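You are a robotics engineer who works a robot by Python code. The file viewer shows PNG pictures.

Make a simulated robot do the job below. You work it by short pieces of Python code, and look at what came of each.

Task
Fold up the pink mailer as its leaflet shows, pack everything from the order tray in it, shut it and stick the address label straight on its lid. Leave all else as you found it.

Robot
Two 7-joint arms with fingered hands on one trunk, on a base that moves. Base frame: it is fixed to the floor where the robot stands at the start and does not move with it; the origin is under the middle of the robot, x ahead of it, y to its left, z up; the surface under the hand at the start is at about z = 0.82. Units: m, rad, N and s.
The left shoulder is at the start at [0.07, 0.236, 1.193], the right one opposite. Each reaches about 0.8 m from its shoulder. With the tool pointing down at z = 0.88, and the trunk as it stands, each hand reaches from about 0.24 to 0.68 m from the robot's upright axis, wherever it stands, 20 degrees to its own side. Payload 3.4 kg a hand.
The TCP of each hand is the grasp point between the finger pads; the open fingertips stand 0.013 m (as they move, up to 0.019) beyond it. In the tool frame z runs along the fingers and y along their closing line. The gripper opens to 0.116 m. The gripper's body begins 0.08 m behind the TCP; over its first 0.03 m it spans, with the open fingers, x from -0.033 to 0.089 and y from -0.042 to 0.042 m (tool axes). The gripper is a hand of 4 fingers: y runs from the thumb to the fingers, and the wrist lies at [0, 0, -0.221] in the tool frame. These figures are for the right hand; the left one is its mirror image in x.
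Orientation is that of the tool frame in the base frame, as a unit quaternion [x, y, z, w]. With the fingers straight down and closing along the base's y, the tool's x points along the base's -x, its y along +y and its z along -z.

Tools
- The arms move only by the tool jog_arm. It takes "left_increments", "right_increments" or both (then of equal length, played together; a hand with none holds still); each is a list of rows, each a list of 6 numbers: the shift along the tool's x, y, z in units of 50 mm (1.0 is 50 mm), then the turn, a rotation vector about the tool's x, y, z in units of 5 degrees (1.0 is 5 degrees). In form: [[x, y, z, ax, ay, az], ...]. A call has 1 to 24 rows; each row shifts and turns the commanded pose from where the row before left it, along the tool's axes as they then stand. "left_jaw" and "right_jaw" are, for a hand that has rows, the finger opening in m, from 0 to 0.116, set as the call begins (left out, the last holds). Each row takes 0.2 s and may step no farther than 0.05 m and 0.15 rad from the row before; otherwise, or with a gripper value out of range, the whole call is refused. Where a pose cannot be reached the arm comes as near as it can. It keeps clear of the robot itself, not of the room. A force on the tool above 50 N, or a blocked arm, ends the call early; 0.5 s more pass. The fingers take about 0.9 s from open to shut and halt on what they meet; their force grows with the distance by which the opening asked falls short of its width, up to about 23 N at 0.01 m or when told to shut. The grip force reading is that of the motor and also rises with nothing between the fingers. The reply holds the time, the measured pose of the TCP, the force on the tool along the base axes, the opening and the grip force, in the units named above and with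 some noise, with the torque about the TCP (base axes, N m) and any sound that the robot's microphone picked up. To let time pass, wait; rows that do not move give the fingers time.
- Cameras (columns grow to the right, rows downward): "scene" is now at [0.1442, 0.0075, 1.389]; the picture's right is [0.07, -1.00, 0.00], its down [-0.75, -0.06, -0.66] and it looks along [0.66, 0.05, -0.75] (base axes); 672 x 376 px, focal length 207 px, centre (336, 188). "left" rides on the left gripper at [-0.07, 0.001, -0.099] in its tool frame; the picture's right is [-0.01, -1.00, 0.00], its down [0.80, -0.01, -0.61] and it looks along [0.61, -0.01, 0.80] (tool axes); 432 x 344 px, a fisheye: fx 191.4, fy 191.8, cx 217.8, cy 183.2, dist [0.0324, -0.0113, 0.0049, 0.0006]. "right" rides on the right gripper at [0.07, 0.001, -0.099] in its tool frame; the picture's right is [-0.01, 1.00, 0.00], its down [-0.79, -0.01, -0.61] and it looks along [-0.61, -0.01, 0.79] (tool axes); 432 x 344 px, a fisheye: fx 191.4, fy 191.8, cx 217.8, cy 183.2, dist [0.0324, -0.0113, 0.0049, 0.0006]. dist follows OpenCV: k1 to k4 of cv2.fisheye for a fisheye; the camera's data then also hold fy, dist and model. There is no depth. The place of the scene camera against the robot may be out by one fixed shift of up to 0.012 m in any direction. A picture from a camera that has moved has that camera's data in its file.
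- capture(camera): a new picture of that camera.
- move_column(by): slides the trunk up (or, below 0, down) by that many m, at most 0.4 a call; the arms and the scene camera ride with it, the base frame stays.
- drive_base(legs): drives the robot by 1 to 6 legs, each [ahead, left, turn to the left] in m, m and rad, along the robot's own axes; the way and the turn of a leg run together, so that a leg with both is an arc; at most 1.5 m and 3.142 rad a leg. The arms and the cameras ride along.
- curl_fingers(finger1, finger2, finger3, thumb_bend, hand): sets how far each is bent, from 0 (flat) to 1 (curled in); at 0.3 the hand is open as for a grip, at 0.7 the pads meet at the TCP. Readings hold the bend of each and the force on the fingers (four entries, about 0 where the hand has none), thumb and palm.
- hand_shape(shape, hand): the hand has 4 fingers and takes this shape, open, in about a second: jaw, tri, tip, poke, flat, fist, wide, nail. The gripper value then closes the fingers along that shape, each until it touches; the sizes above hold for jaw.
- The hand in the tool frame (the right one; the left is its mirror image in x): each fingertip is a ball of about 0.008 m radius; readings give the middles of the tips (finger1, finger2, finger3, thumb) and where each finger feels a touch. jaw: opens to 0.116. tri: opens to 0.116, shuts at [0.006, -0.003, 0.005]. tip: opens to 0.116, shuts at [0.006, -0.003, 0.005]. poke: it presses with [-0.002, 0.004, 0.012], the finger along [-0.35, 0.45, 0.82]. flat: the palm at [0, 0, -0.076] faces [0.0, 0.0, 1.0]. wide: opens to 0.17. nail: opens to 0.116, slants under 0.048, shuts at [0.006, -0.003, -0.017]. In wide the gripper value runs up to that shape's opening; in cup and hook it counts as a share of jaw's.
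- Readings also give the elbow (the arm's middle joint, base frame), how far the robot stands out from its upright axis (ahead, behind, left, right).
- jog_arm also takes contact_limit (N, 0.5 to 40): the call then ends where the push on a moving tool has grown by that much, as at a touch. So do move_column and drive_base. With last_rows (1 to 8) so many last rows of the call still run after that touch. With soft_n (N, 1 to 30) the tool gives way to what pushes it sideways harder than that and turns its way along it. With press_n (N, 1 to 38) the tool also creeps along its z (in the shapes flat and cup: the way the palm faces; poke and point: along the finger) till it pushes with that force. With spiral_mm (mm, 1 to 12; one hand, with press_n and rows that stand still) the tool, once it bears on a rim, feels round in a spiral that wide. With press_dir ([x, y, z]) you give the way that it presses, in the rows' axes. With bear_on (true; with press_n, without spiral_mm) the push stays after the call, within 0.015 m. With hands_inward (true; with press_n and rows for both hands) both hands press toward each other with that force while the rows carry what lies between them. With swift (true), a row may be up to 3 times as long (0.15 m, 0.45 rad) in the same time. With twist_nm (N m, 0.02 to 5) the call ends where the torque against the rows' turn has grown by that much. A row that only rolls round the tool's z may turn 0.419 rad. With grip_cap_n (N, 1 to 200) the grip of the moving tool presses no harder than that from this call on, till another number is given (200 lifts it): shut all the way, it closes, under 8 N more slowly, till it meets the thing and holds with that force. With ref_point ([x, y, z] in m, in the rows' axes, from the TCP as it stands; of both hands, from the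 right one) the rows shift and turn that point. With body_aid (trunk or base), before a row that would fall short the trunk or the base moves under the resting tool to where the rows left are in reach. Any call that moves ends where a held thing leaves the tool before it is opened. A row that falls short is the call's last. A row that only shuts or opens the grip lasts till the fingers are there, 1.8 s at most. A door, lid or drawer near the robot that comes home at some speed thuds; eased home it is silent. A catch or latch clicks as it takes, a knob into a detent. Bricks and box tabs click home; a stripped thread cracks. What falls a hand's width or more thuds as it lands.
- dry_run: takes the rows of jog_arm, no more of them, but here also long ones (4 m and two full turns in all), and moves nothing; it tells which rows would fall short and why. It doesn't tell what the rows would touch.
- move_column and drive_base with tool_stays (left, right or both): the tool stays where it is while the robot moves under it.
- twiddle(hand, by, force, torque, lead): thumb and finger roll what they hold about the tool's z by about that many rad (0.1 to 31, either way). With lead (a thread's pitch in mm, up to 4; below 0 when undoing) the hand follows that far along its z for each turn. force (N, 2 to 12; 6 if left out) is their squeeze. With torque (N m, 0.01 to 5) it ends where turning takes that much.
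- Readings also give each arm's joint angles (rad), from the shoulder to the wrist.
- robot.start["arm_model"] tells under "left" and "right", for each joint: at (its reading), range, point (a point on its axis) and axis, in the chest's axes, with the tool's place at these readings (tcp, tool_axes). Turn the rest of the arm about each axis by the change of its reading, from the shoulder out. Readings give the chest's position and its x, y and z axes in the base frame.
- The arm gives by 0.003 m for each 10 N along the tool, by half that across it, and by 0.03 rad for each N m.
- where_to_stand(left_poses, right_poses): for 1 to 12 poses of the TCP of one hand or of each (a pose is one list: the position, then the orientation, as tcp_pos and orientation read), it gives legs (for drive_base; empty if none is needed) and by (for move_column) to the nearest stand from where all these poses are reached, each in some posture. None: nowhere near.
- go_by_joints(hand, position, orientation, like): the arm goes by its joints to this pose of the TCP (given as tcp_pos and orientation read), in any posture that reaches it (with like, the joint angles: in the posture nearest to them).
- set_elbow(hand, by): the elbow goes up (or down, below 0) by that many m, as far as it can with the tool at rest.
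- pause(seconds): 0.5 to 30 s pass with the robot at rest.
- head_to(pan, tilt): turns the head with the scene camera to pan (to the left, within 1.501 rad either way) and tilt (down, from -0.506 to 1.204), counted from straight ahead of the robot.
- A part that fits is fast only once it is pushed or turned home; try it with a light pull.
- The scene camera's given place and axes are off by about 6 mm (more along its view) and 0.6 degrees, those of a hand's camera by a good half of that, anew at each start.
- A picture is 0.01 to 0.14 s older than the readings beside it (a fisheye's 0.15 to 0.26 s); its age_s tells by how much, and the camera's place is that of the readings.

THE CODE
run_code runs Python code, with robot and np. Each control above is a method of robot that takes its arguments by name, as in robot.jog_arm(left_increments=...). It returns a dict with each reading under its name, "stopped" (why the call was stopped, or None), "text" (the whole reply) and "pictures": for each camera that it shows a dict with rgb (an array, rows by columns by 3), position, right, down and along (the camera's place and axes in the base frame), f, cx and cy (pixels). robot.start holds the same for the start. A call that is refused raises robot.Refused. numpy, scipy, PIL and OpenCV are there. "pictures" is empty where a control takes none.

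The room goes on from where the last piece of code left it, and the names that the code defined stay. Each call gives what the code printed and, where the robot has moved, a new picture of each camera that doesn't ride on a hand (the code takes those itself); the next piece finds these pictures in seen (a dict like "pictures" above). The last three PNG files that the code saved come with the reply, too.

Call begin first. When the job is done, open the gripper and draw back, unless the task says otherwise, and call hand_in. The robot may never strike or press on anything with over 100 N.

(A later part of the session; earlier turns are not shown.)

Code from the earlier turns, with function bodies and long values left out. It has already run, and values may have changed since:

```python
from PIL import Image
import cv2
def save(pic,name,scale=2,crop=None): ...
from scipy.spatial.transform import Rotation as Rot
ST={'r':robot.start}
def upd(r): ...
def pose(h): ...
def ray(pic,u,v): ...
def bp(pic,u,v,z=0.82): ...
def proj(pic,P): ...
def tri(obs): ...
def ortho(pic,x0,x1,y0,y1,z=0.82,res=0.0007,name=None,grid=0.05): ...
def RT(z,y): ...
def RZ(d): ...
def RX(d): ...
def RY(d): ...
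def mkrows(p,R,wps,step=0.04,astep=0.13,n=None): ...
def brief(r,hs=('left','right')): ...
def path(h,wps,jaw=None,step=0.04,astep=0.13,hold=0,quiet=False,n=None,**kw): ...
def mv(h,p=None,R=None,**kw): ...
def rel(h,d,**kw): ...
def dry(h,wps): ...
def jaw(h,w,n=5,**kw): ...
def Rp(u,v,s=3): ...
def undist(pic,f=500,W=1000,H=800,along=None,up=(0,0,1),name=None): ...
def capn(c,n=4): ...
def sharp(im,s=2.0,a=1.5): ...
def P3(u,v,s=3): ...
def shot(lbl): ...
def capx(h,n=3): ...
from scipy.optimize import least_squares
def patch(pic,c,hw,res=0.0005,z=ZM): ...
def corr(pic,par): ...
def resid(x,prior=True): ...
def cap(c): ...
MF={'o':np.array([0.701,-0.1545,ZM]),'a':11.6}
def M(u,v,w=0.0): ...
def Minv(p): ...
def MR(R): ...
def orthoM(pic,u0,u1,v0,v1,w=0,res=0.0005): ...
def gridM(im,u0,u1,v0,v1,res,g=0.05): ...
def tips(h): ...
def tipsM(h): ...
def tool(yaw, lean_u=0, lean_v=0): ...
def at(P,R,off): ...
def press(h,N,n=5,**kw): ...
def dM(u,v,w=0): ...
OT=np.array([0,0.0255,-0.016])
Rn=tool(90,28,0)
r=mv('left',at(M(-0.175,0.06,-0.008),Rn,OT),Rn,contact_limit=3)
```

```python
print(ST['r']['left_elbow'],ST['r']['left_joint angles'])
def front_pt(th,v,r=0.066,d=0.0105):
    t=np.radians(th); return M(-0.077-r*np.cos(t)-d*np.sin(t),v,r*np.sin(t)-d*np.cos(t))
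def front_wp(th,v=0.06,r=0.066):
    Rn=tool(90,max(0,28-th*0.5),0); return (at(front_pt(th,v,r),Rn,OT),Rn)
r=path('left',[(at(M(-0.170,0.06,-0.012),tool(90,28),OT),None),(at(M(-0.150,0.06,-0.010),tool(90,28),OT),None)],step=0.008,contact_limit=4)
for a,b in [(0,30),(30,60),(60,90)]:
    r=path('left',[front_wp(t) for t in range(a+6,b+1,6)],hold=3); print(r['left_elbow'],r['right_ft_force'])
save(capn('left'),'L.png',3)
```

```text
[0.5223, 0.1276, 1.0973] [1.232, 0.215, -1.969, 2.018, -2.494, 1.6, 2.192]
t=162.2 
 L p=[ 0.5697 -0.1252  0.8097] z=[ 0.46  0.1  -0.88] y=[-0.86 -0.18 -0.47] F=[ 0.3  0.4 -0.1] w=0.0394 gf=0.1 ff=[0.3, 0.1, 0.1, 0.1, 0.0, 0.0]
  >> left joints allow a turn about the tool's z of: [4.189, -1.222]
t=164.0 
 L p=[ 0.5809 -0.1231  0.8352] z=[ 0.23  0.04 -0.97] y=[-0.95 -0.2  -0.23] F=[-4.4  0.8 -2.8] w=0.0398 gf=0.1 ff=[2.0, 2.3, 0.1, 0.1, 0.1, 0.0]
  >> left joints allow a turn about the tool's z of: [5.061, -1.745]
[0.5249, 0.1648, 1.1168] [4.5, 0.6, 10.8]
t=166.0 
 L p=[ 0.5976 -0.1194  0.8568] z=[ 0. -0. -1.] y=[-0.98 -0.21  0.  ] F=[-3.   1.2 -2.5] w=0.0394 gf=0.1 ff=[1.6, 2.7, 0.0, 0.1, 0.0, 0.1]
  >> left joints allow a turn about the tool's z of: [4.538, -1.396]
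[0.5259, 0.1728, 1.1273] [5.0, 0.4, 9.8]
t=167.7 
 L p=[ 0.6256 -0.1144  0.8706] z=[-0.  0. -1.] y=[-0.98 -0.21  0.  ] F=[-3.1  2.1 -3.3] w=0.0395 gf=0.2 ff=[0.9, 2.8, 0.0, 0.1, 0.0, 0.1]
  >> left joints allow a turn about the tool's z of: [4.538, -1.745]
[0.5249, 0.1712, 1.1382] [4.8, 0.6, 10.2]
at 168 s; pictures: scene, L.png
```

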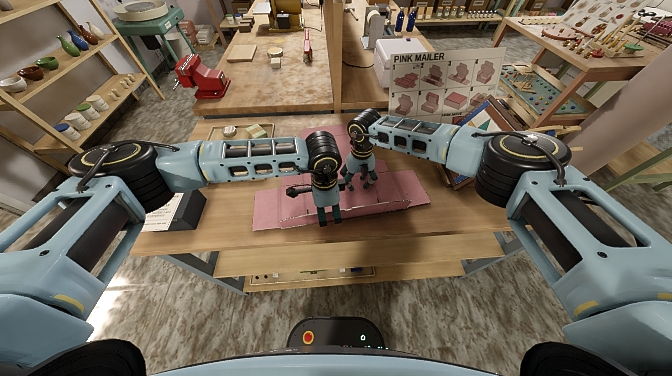

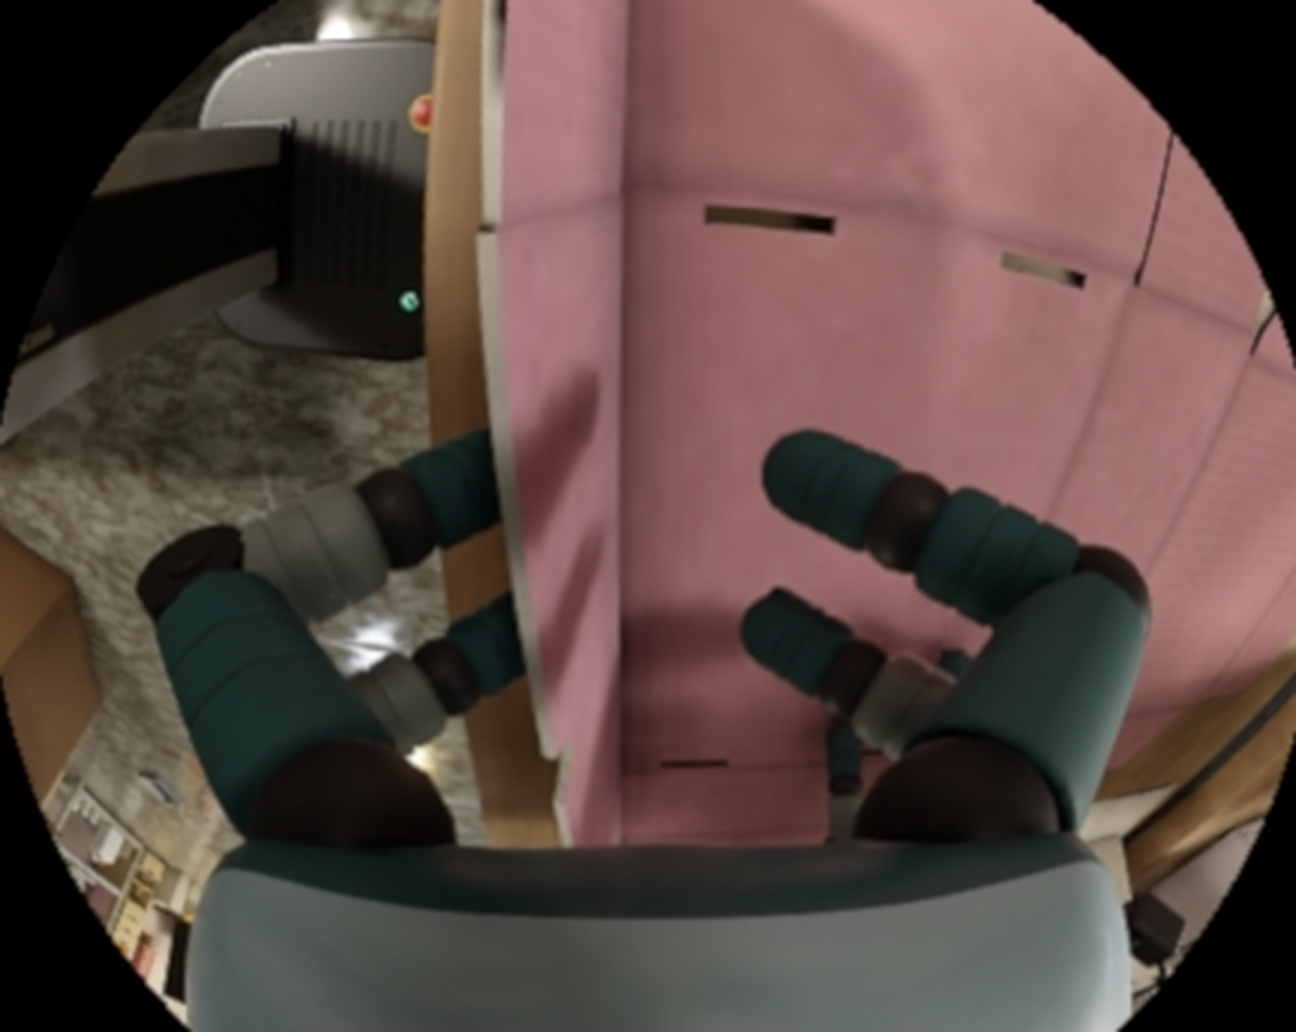

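```python
def hinge(p,axis,deg):
    T=np.eye(4); R=Rot.from_rotvec(np.radians(deg)*np.array(axis,float)).as_matrix(); T[:3,:3]=R; T[:3,3]=np.array(p)-R@np.array(p,float); return T
ANG=dict(F=0,B=0,eFL=0,eFR=0,eBL=0,eBR=0,SL=0,SR=0,pL=0,pR=0,iL=0,iR=0,lid=0,wL=0,wR=0,tuck=0)
def model(A=None):
    A={**ANG,**(A or {})}; P={}
    I=np.eye(4)
    def add(n,T,pts): P[n]=(np.c_[np.array(pts,float),np.zeros(len(pts)),np.ones(len(pts))]@T.T)[:,:3]
    add('base',I,[(-.077,.118),(.077,.118),(.077,-.118),(-.077,-.118)])
    TF=hinge([-.077,0,0],[0,1,0],A['F']); TB=hinge([.077,0,0],[0,-1,0],A['B'])
    add('F',TF,[(-.077,.1165),(-.155,.1165),(-.155,-.1165),(-.077,-.1165)])
    add('B',TB,[(.077,.1165),(.152,.1165),(.152,-.1165),(.077,-.1165)])
    TL=TB@hinge([.152,0,0],[0,-1,0],A['lid']); add('lid',TL,[(.152,.1085),(.304,.1085),(.304,-.1085),(.152,-.1085)])
    TT=TL@hinge([.304,0,0],[0,-1,0],A['tuck']); add('tuck',TT,[(.304,.104),(.355,.104),(.367,.097),(.372,.084),(.372,-.084),(.367,-.097),(.355,-.104),(.304,-.104)])
    for s,n in((1,'L'),(-1,'R')):
        for q in (1,-1): add('slot%s%d'%(n,q),I,[(q*.0255,s*.111),(q*.0565,s*.111),(q*.0565,s*.115),(q*.0255,s*.115)])
        add('eF'+n,TF@hinge([0,s*.1165,0],[s,0,0],A['eF'+n]),[(-.081,s*.1165),(-.081,s*.189),(-.136,s*.189),(-.149,s*.165),(-.151,s*.1165)])
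        add('eB'+n,TB@hinge([0,s*.1165,0],[s,0,0],A['eB'+n]),[(.080,s*.1165),(.080,s*.189),(.134,s*.189),(.147,s*.165),(.150,s*.1165)])
        T1=hinge([0,s*.118,0],[s,0,0],A['S'+n]); add('S'+n,T1,[(-.078,s*.118),(-.078,s*.195),(.078,s*.195),(.078,s*.118)])
        T2=T1@hinge([0,s*.195,0],[s,0,0],A['p'+n]); T3=T2@hinge([0,s*.203,0],[s,0,0],A['i'+n])
        add('i'+n,T3,[(-.074,s*.203),(-.072,s*.2755),(.072,s*.2755),(.074,s*.203)])
        add('w'+n,TL@hinge([0,s*.1085,0],[s,0,0],A['w'+n]),[(.154,s*.1085),(.163,s*.132),(.185,s*.155),(.217,s*.175),(.274,s*.175),(.296,s*.1085)])
    return P
def MM(p): return MF['o']+RZ(MF['a']).apply(p)
def over(pic,name=None,scale=3,crop=None,A=None,only=None,col=(0,255,255)):
    im=np.array(Image.fromarray(pic['rgb']).resize((pic['rgb'].shape[1]*scale,pic['rgb'].shape[0]*scale),Image.LANCZOS))
    for n,pts in model(A).items():
        if only and not any(n.startswith(o) for o in only): continue
        for a,b in zip(pts,np.roll(pts,-1,0)):
            W=MM(a+(b-a)*np.linspace(0,1,12)[:,None])
            if ((W-pic['position'])@pic['along']).min()<0.01: continue
            uv=(proj(pic,W)+0.5)*scale-0.5
            cv2.polylines(im,[np.round(uv*16).astype(np.int32)],False,col,1,cv2.LINE_AA,4)
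    if crop: im=im[crop[1]*scale:crop[3]*scale,crop[0]*scale:crop[2]*scale]
    if name: Image.fromarray(im).save(name)
    return im
def scrop(S,c=None,hw=110,hh=85):
    u,v=proj(S,M(0.05,0,0.03) if c is None else c).astype(int); return (max(0,u-hw),max(0,v-hh),u+hw,v+hh)
ANG['F']=85
L=capn('left'); S=capn('scene'); R=capn('right')
over(L,'L.png'); over(S,'S.png',5,scrop(S)); over(R,'R.png',2)
print(tipsM('right'),tipsM('left'))
```

```text
[[ 0.0587 -0.0823  0.0115]
 [ 0.0204 -0.0821  0.0135]
 [ 0.0205 -0.0362  0.0115]
 [ 0.058  -0.0363  0.0125]] [[-0.09    0.0791  0.0649]
 [-0.0904  0.0409  0.064 ]
 [-0.0384  0.041   0.0643]
 [-0.0381  0.0791  0.0653]]
at 168 s; pictures: L.png, S.png, R.png
```

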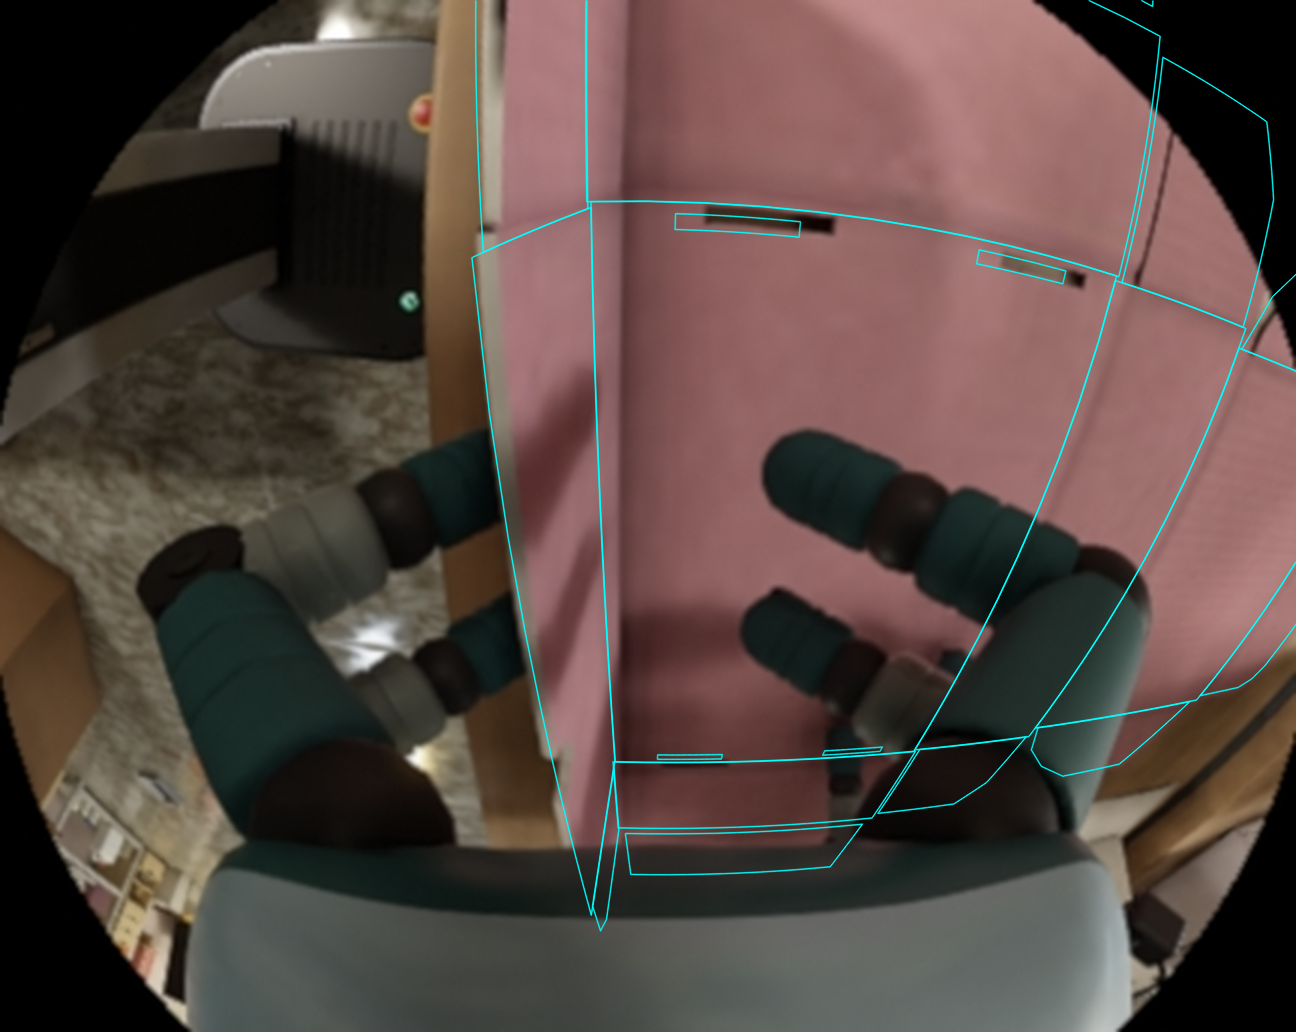

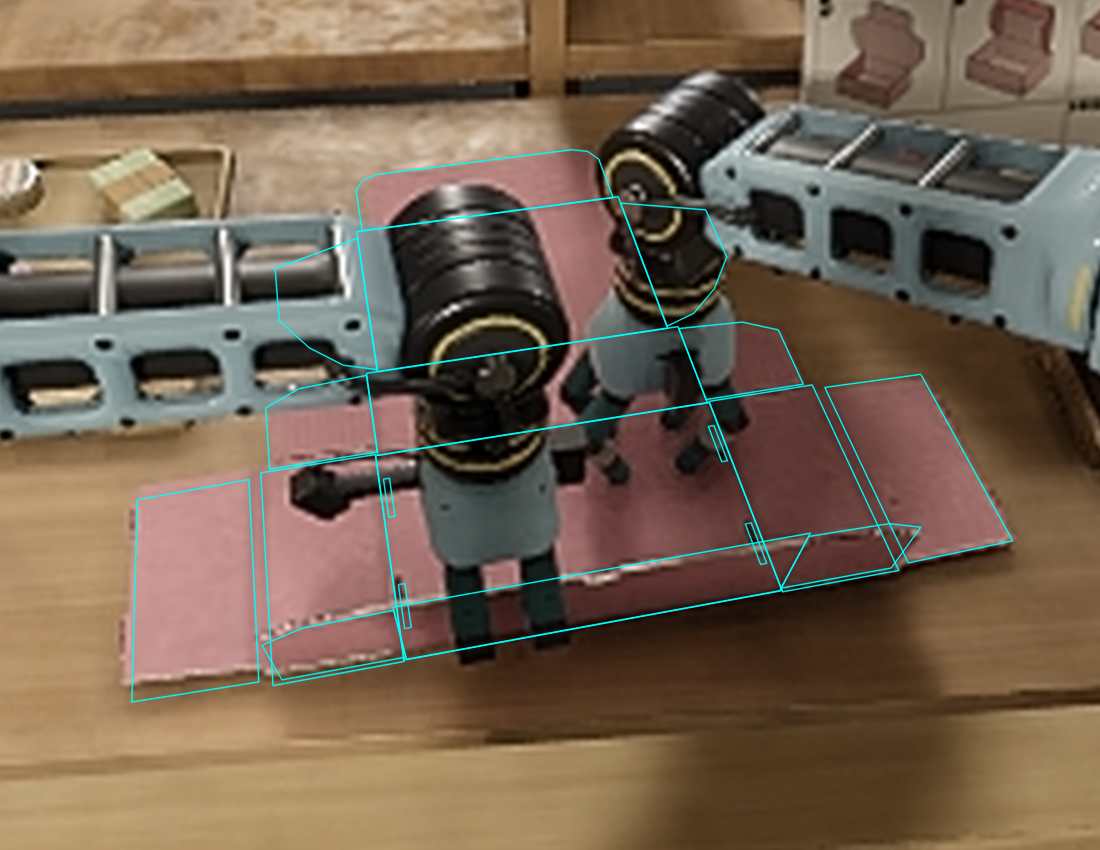

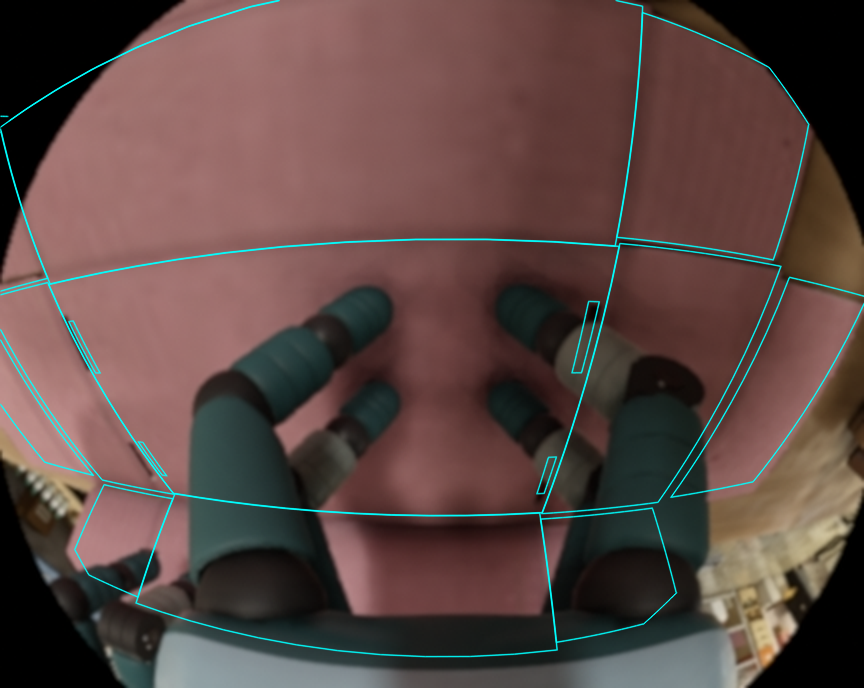

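```python
for th in (80,70,60,50,40):
    r=path('left',[(at(front_pt(th,0.06),tool(90),OT),tool(90))],hold=4,quiet=True); print(th,r['left_ft_force'],r['left_finger forces'],r['right_ft_force'])
    if max(r['left_finger forces'])<0.25: break
L=capn('left'); S=capn('scene'); ANG['F']=th
over(L,'L.png'); over(S,'S.png',5,scrop(S));
```

```text
80 [-2.1, -0.7, -2.1] [0.3, 2.3, 0.0, 0.0, 0.1, 0.1] [3.4, 1.4, 8.5]
70 [-0.2, 0.0, -0.2] [0.1, 1.0, 0.0, 0.0, 0.1, 0.0] [1.8, 2.0, 11.2]
60 [-0.1, -0.6, -0.4] [0.0, 0.7, 0.1, 0.1, 0.0, 0.0] [-1.1, 0.6, 10.2]
50 [-0.8, -0.1, 0.5] [0.0, 0.1, 0.0, 0.0, 0.1, 0.0] [-0.2, 0.5, 10.5]
at 173 s; pictures: scene, L.png, S.png
```

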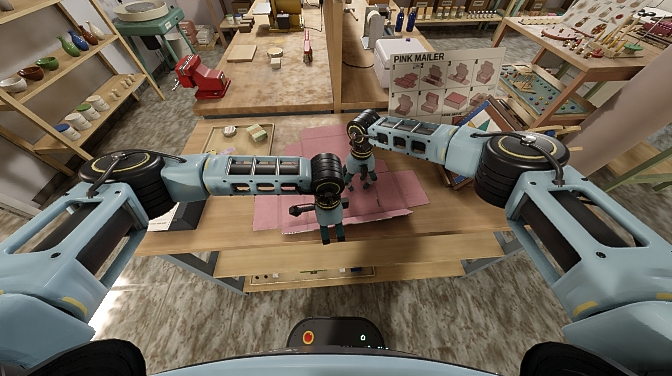

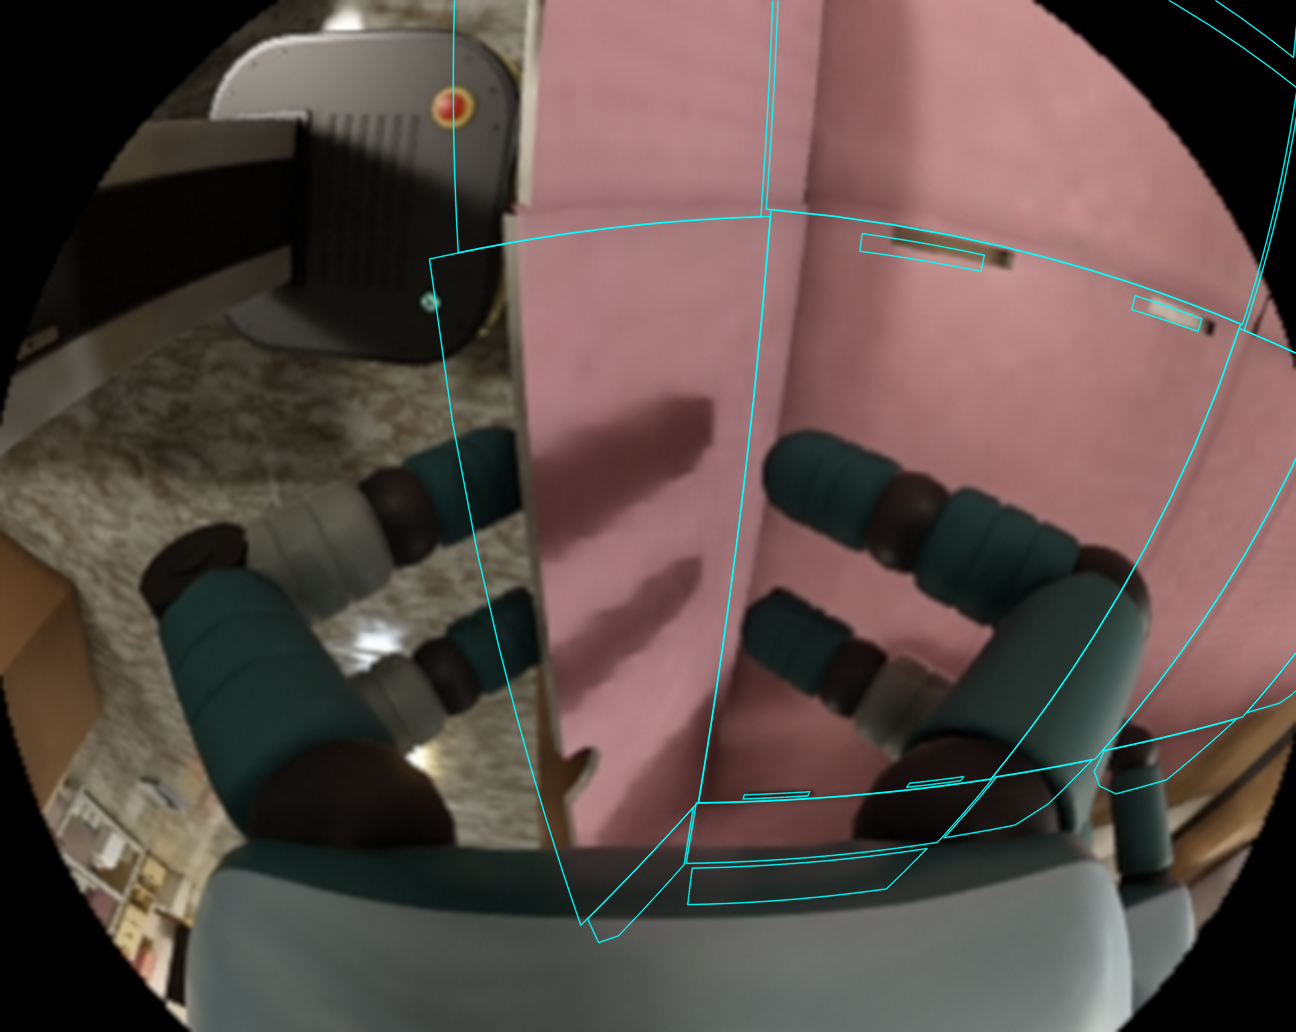

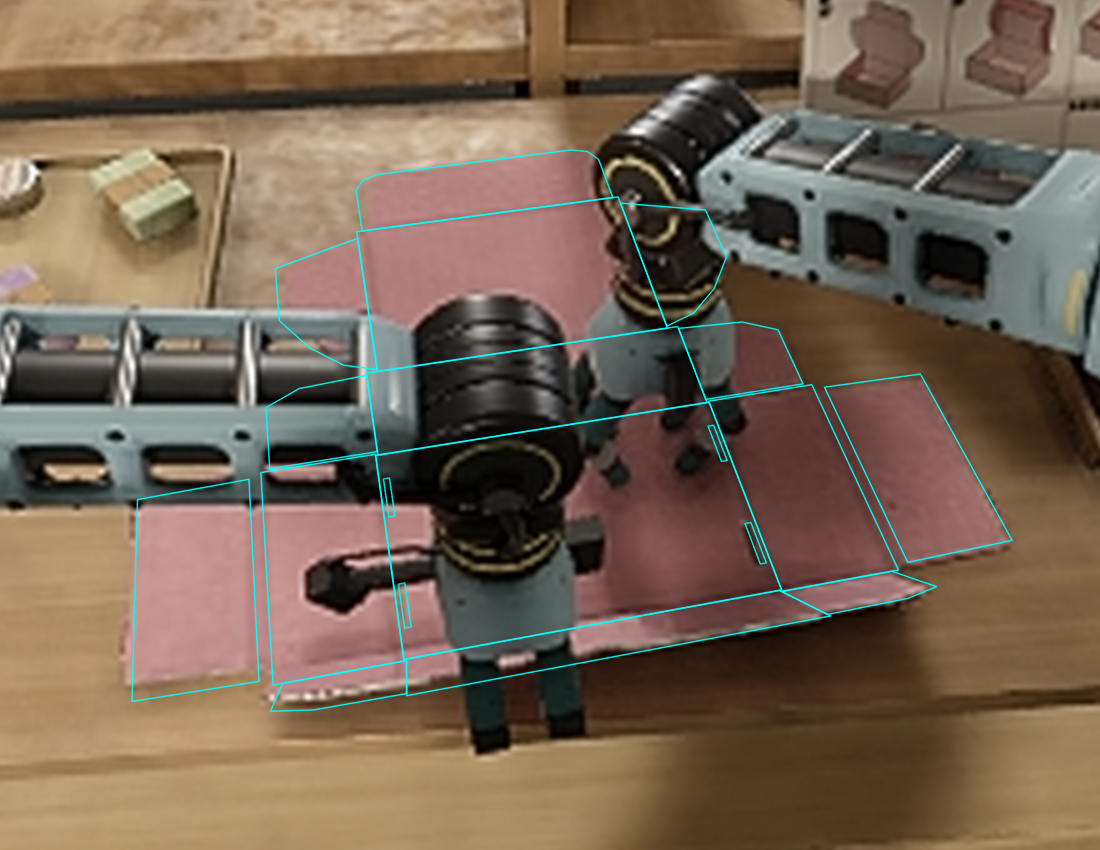

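```python
def fit(obs,free=('x','y','a'),apply=True,verbose=True):
    # obs: (pic,panel,idx,u,v[,scale,ox,oy]); idx int = vertex, tuple (i,j) = somewhere on that edge
    o0=MF['o'].copy();a0=MF['a'];A0=dict(ANG)
    def setx(x):
        MF['o']=o0.copy();MF['a']=a0
        for k,val in zip(free,x):
            if k=='x': MF['o'][0]+=val/1000
            elif k=='y': MF['o'][1]+=val/1000
            elif k=='z': MF['o'][2]+=val/1000
            elif k=='a': MF['a']=a0+val
            else: ANG[k]=A0[k]+val
    def res(x):
        setx(x); P=model(); out=[]
        for o in obs:
            pic,n,i,u,v=o[:5]; s=o[5] if len(o)>5 else 3; ox,oy=(o[6],o[7]) if len(o)>6 else (0,0)
            d=ray(pic,(u+0.5)/s-0.5+ox,(v+0.5)/s-0.5+oy)
            if isinstance(i,tuple):
                a,b=MM(P[n][i[0]]),MM(P[n][i[1]]); nn=np.cross(d,b-a); out.append([(a-pic['position'])@nn/np.linalg.norm(nn)*1000])
            else:
                p=MM(P[n].mean(0) if i=='c' else P[n][i]); out.append(np.cross(p-pic['position'],d)*1000)
        res.parts=out
        return np.concatenate(out+[np.array(x)*0.003])
    s=least_squares(res,np.zeros(len(free))); res(s.x)
    if verbose: print('fit',dict(zip(free,s.x.round(1).tolist())),'err mm',[round(float(np.linalg.norm(e)),1) for e in res.parts],'\n ',MF,{k:round(float(ANG[k]),1) for k in free if k in ANG})
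    if not apply: setx(np.zeros(len(free)))
cs=scrop(S)
fit([(L,'slotL-1','c',952,248),(L,'slotL1','c',1182,315),(L,'F',1,518,214),(L,'F',(1,2),555,700),(L,'base',(0,3),735,700),(S,'iL',1,124,683,5,cs[0],cs[1]),(S,'iR',1,1012,545,5,cs[0],cs[1])],('x','y','a','F'))
def hold(h,P,R,w,N=20,lift=0.03,first=True):
    if first: rel(h,[0,0,lift],quiet=True)
    P=np.array(P)
    mv(h,P+[0,0,0.04],R,jaw=w,quiet=True)
    mv(h,P+[0,0,0.022],R,quiet=True)
    p,Rr=pose(h); r=upd(robot.jog_arm(**{h+'_increments':mkrows(p,Rr,[(P,R)],0.005)},contact_limit=2))
    r=upd(robot.jog_arm(**{h+'_increments':[[0.]*6]*6},press_n=N,bear_on=True)); brief(r,(h,)); print(tipsM(h)); return r
hold('right',M(0.012,-0.055),tool(180),0.07,20)
def fw(th,v=0.07): return (at(front_pt(th,v,0.066),tool(90),OT),tool(90))
r=path('left',[fw(45)],quiet=True)
for a,b in [(48,90),(90,118)]:
    r=path('left',[fw(t) for t in np.linspace(a,b,8)[1:]],hold=4); print(r['right_ft_force'])
ANG['F']=118
L=capn('left'); S=capn('scene'); over(L,'L.png'); over(S,'S.png',5,scrop(S));
```

```text
fit {'x': 4.6, 'y': 2.3, 'a': -1.5, 'F': 3.0} err mm [1.1, 1.3, 0.1, 0.1, 3.5, 1.4, 2.2] 
  {'o': array([ 0.7057, -0.1575,  0.8215]), 'a': np.float64(10.351230687304485)} {'F': 53.0}
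t=177.8 
 R p=[ 0.7278 -0.2095  0.8363] z=[ 0.    0.01 -1.  ] y=[ 0.18 -0.98 -0.01] F=[-1.8 -1.4 20.7] w=0.0698 gf=0.1 ff=[3.5, 6.5, 5.3, 0.1, 6.0, 0.0]
  >> right joints allow a turn about the tool's z of: [3.84, -2.094]
[[ 0.0311 -0.0986  0.0101]
 [-0.006  -0.0976  0.0107]
 [-0.0063 -0.0124  0.0103]
 [ 0.0304 -0.0122  0.0098]]
t=181.3 
 L p=[ 0.6317 -0.0997  0.8695] z=[ 0.  0. -1.] y=[-0.98 -0.18 -0.  ] F=[-2.3  0.2 -1.8] w=0.0393 gf=0.0 ff=[1.2, 1.7, 0.1, 0.1, 0.0, 0.1]
  >> left joints allow a turn about the tool's z of: [4.363, -1.571]
[0.8, -0.1, 19.1]
t=184.1 
 L p=[ 0.6648 -0.094   0.8704] z=[-0.01  0.   -1.  ] y=[-0.98 -0.17  0.01] F=[-4.  -0.9  0.3] w=0.0401 gf=0.1 ff=[1.6, 1.6, 0.1, 0.0, 0.1, 0.0]
  >> left joints allow a turn about the tool's z of: [4.363, -2.094]
[0.5, -0.2, 18.1]
at 184 s; pictures: scene, L.png, S.png
```

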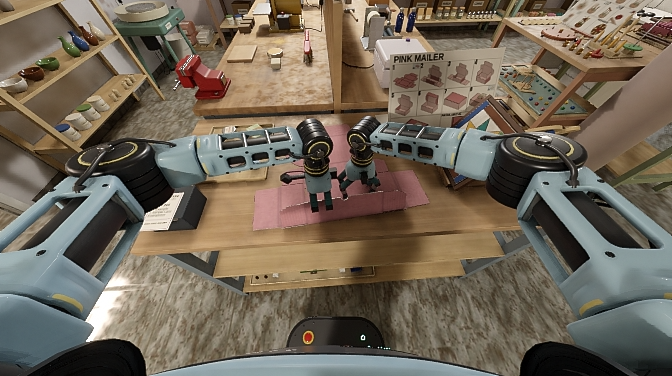

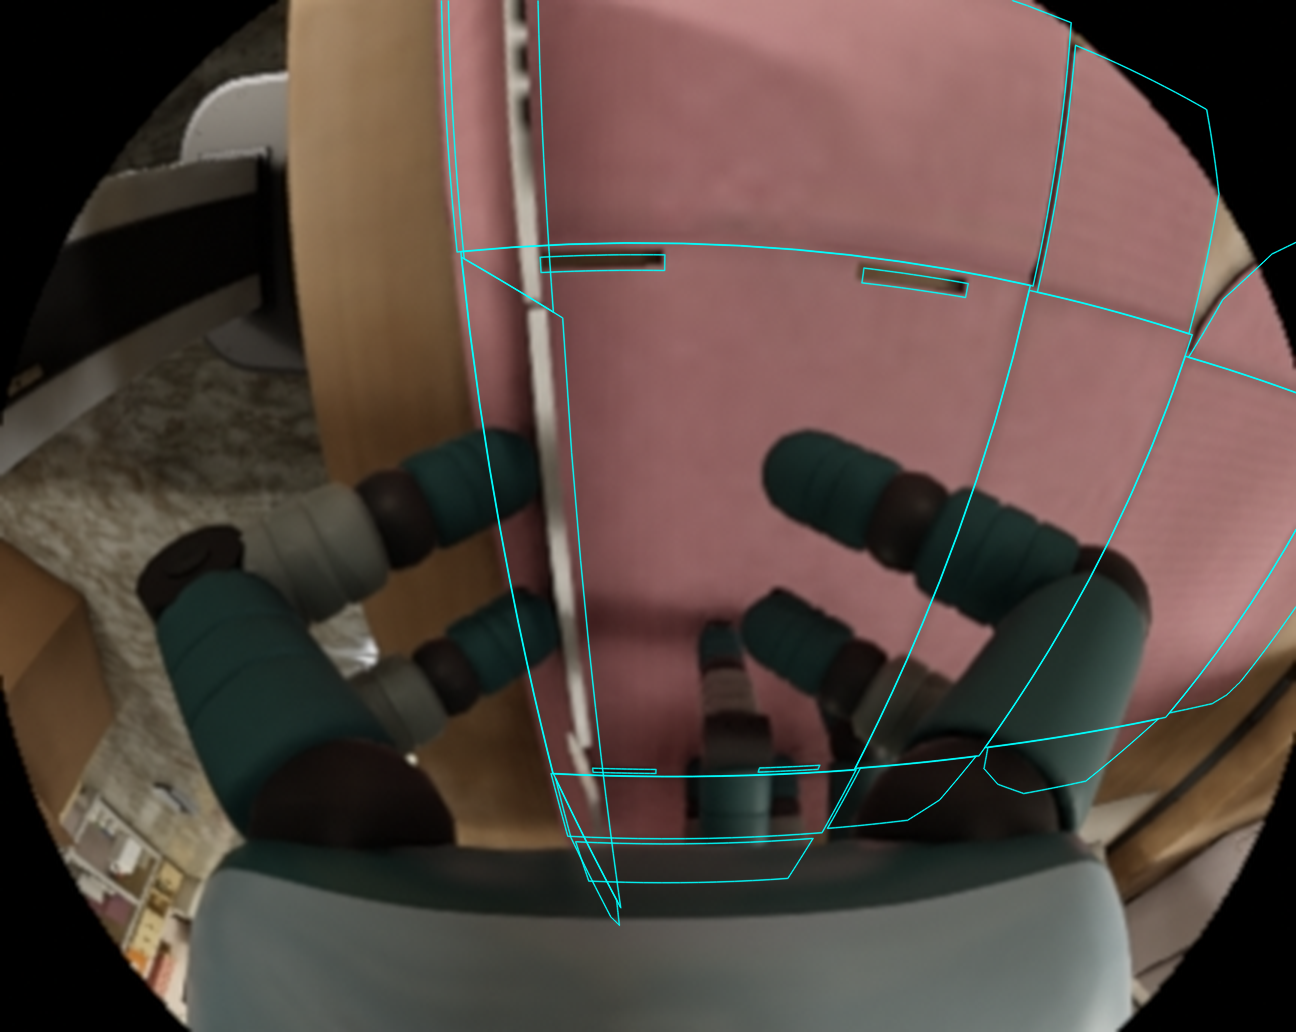

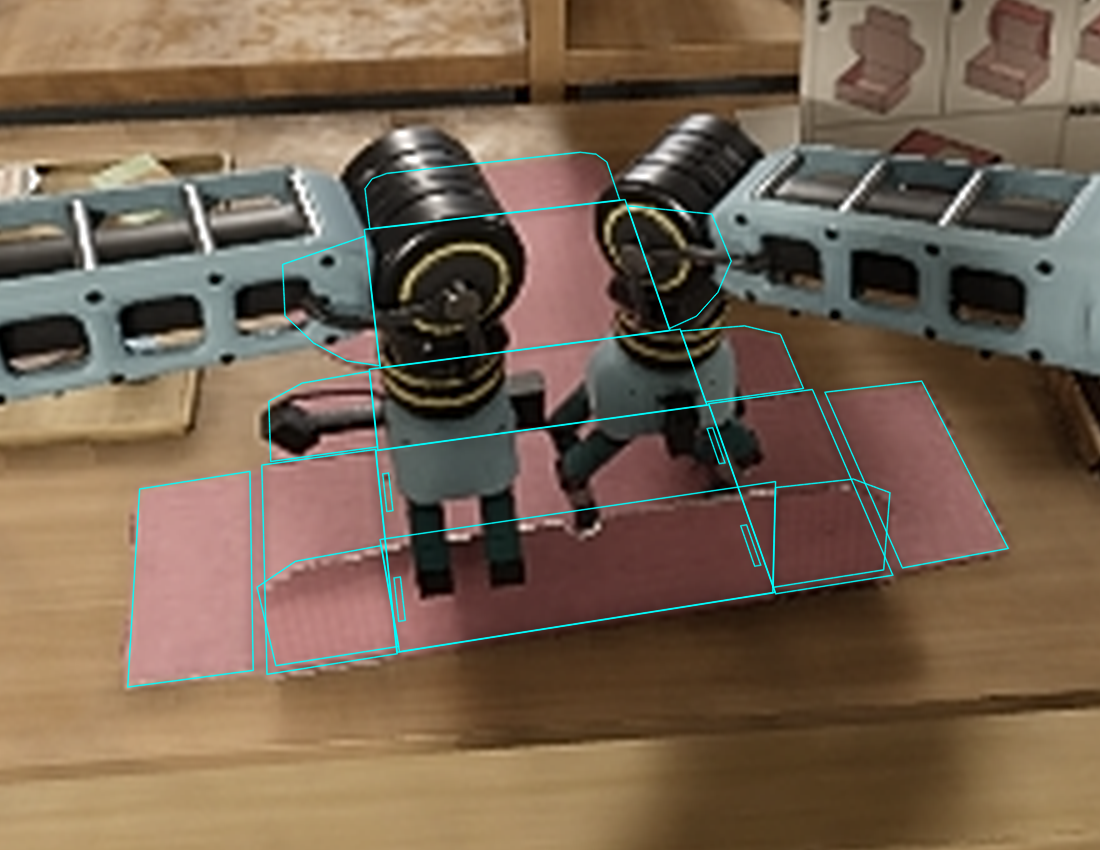

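```python
r=path('left',[fw(t) for t in (108,98,88,78)],hold=4)
L=capn('left'); ANG['F']=90; over(L,'L.png')
upd(robot.pause(seconds=10))
L2=capn('left'); over(L2,'L2.png',3,(120,0,300,300));
```

```text
t=186.3 
 L p=[ 0.6199 -0.102   0.8674] z=[ 0. -0. -1.] y=[-0.98 -0.18 -0.  ] F=[-0.3  0.3 -0.3] w=0.0401 gf=0.2 ff=[0.0, 0.1, 0.0, 0.0, 0.1, 0.1]
  >> left joints allow a turn about the tool's z of: [4.538, -1.745]
at 196 s; pictures: scene, L.png, L2.png
```

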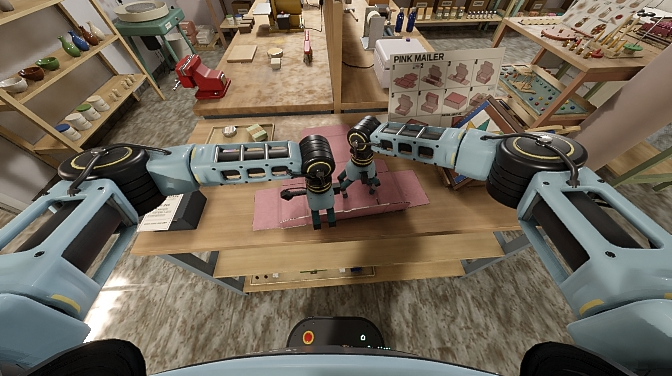

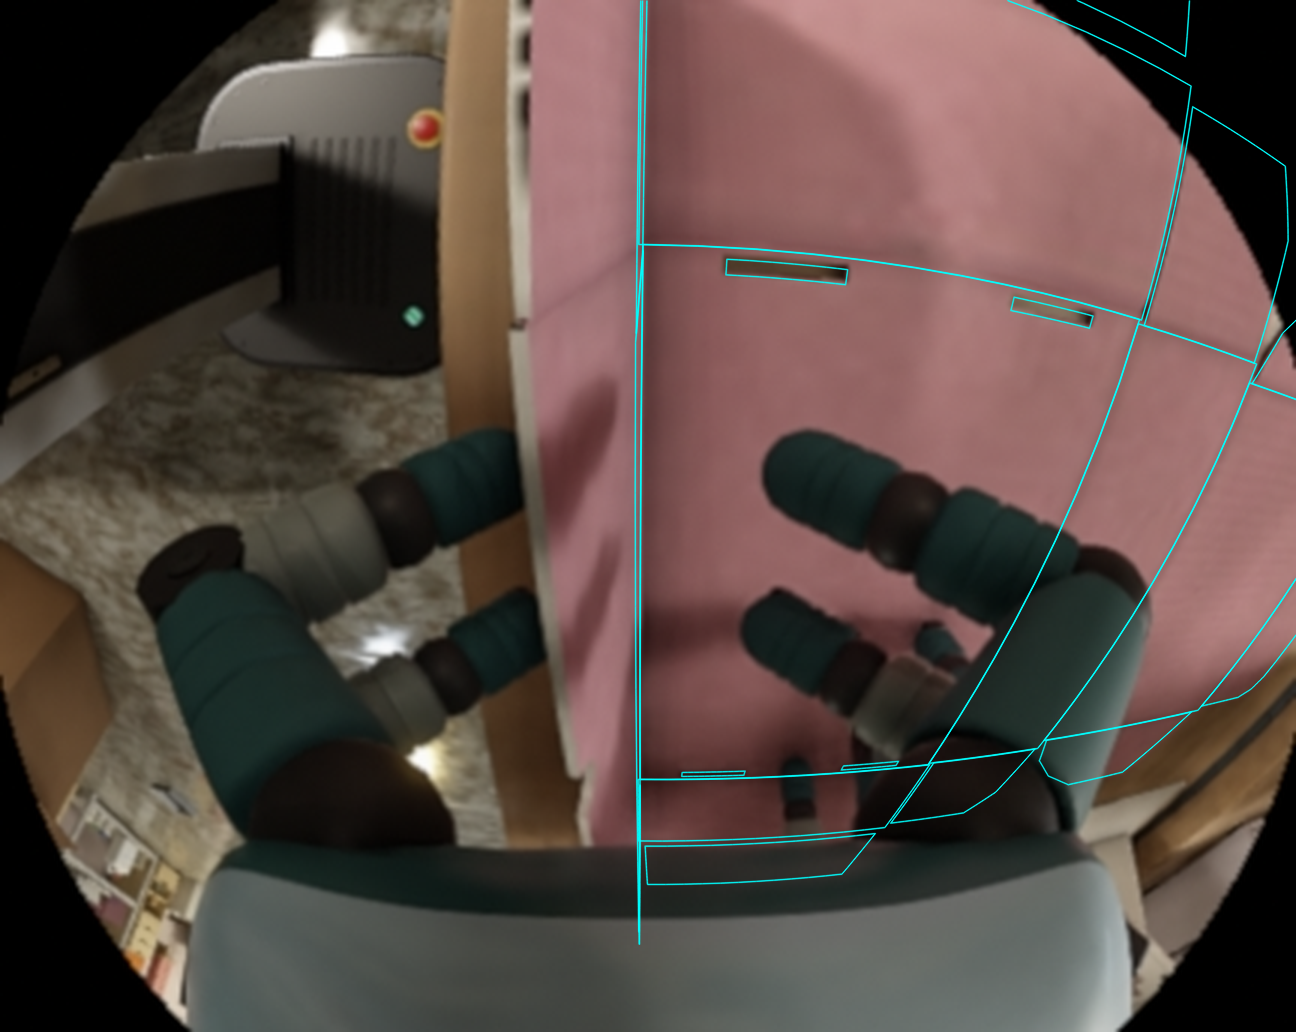

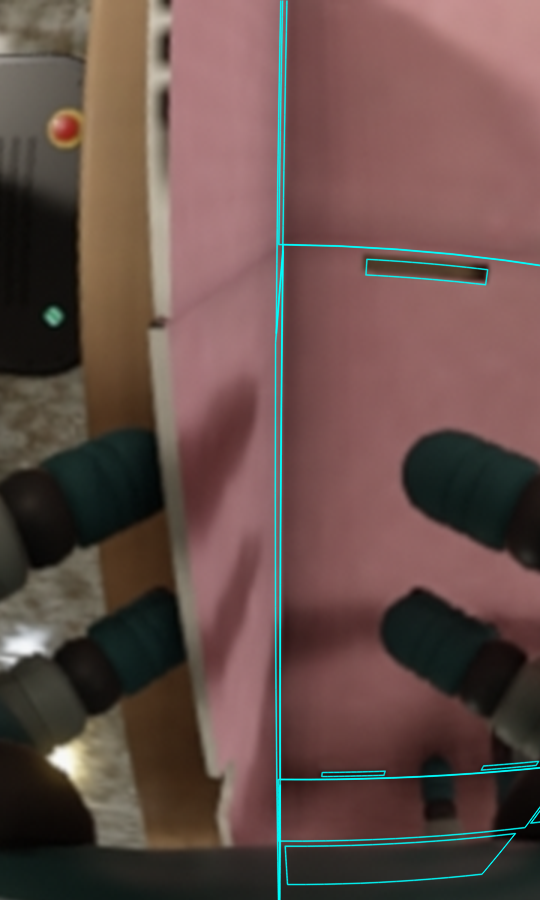

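```python
fit([(L,'F',1,530,330),(L,'F',(1,2),565,660)],('F',))
hold('right',M(0.024,-0.055),tool(180),0.07,20)
r=path('left',[fw(t) for t in np.linspace(78,137,12)[1:]],hold=4); print(r['right_ft_force'])
L=capn('left'); ANG['F']=135; over(L,'L.png')
r=path('left',[fw(t) for t in np.linspace(137,76,8)[1:]],hold=4)
L2=capn('left'); ANG['F']=90; over(L2,'L2.png');
```

```text
fit {'F': -9.4} err mm [1.3, 0.1] 
  {'o': array([ 0.7057, -0.1575,  0.8215]), 'a': np.float64(10.351230687304485)} {'F': 80.6}
t=201.2 
 R p=[ 0.7391 -0.2073  0.8358] z=[ 0.  0. -1.] y=[ 0.18 -0.98 -0.  ] F=[-1.3 -1.6 22. ] w=0.0696 gf=0.0 ff=[4.4, 6.6, 7.4, 0.0, 2.5, 0.0]
  >> right joints allow a turn about the tool's z of: [3.84, -2.094]
[[ 0.0431 -0.0979  0.0091]
 [ 0.0048 -0.0981  0.0106]
 [ 0.0051 -0.0116  0.0087]
 [ 0.0416 -0.0121  0.009 ]]
t=204.3 
 L p=[ 0.6812 -0.0912  0.8587] z=[ 0. -0. -1.] y=[-0.98 -0.18 -0.  ] F=[-5.3 -0.2  1.3] w=0.0393 gf=0.0 ff=[1.3, 3.3, 0.1, 0.0, 0.0, 0.0]
  >> left joints allow a turn about the tool's z of: [4.189, -1.745]
[-0.3, -1.2, 17.8]
t=206.7 
 L p=[ 0.6172 -0.1032  0.867 ] z=[-0.  0. -1.] y=[-0.98 -0.18  0.  ] F=[ 0.3 -0.3  0.6] w=0.0395 gf=0.1 ff=[0.0, 0.0, 0.0, 0.0, 0.1, 0.0]
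  >> left joints allow a turn about the tool's z of: [4.538, -1.745]
at 207 s; pictures: scene, L.png, L2.png
```

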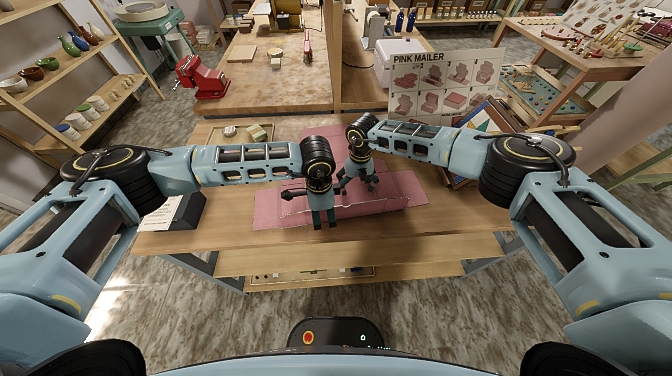

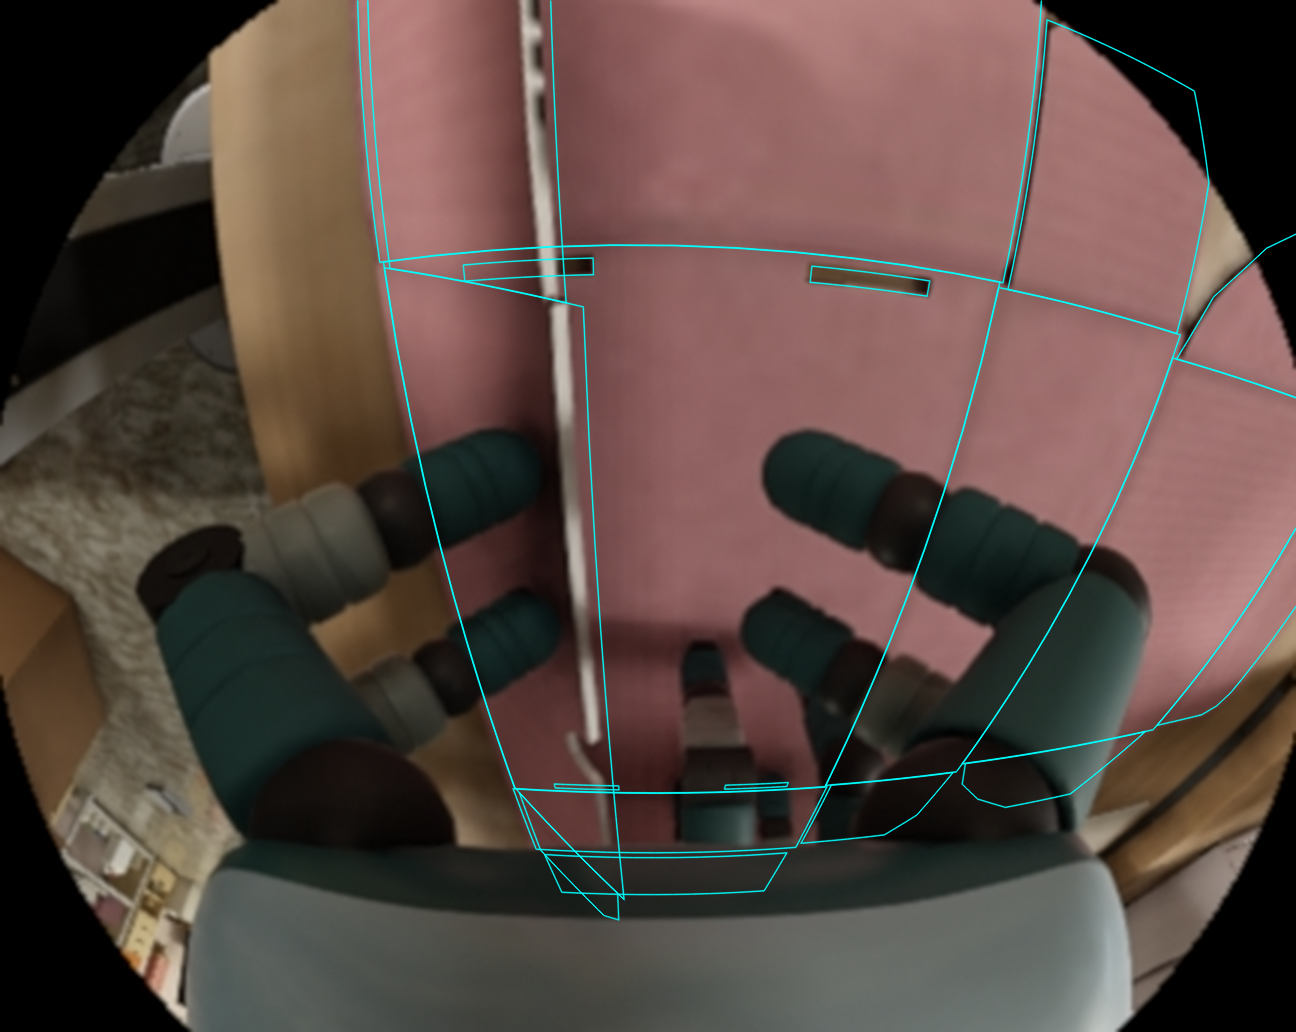

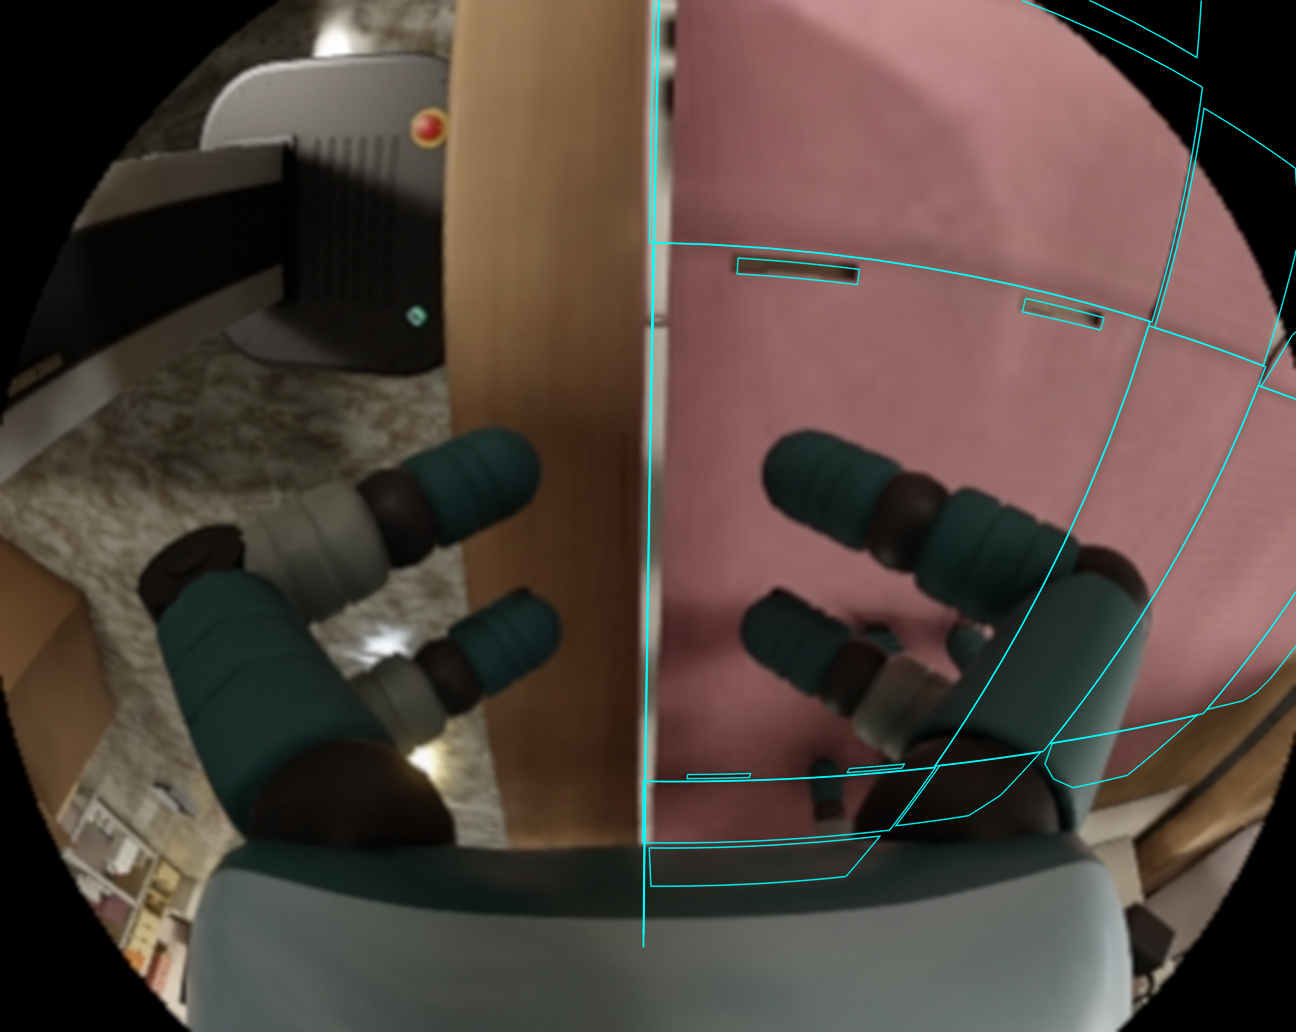

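```python
fit([(L2,'F',1,659,326),(L2,'F',(1,2),652,660)],('F',))
r=rel('left',[0,0,0.08],quiet=True)
r=mv('left',M(0.0,0.2,0.16),tool(50),quiet=True)
r=rel('right',[0,0,0.15],quiet=True)
r=upd(robot.drive_base(legs=[[0.07,0,0]])); brief(r); print(r['robot x, y, heading'])
r=upd(robot.head_to(pan=0.05,tilt=1.0))
L=capn('left'); R=capn('right'); over(L,'L.png'); over(R,'R.png');
```

```text
fit {'F': 0.6} err mm [1.7, 0.1] 
  {'o': array([ 0.7057, -0.1575,  0.8215]), 'a': np.float64(10.351230687304485)} {'F': 90.6}
t=213.1 
 L p=[0.7403 0.0402 0.9816] z=[-0.    0.01 -1.  ] y=[-0.87  0.5   0.01] F=[ 0.8 -0.4 -0.2] w=0.0395 gf=0.0 ff=[0.0, 0.0, 0.1, 0.0, 0.0, 0.1]
 R p=[ 0.8074 -0.208   0.9782] z=[ 0.01 -0.   -1.  ] y=[ 0.18 -0.98  0.  ] F=[0.6 0.7 0.5] w=0.0718 gf=0.1 ff=[0.1, 0.1, 0.0, 0.1, 0.0, 0.1]
[0.2695, -0.1349, -0.004]
at 214 s; pictures: scene, L.png, R.png
```

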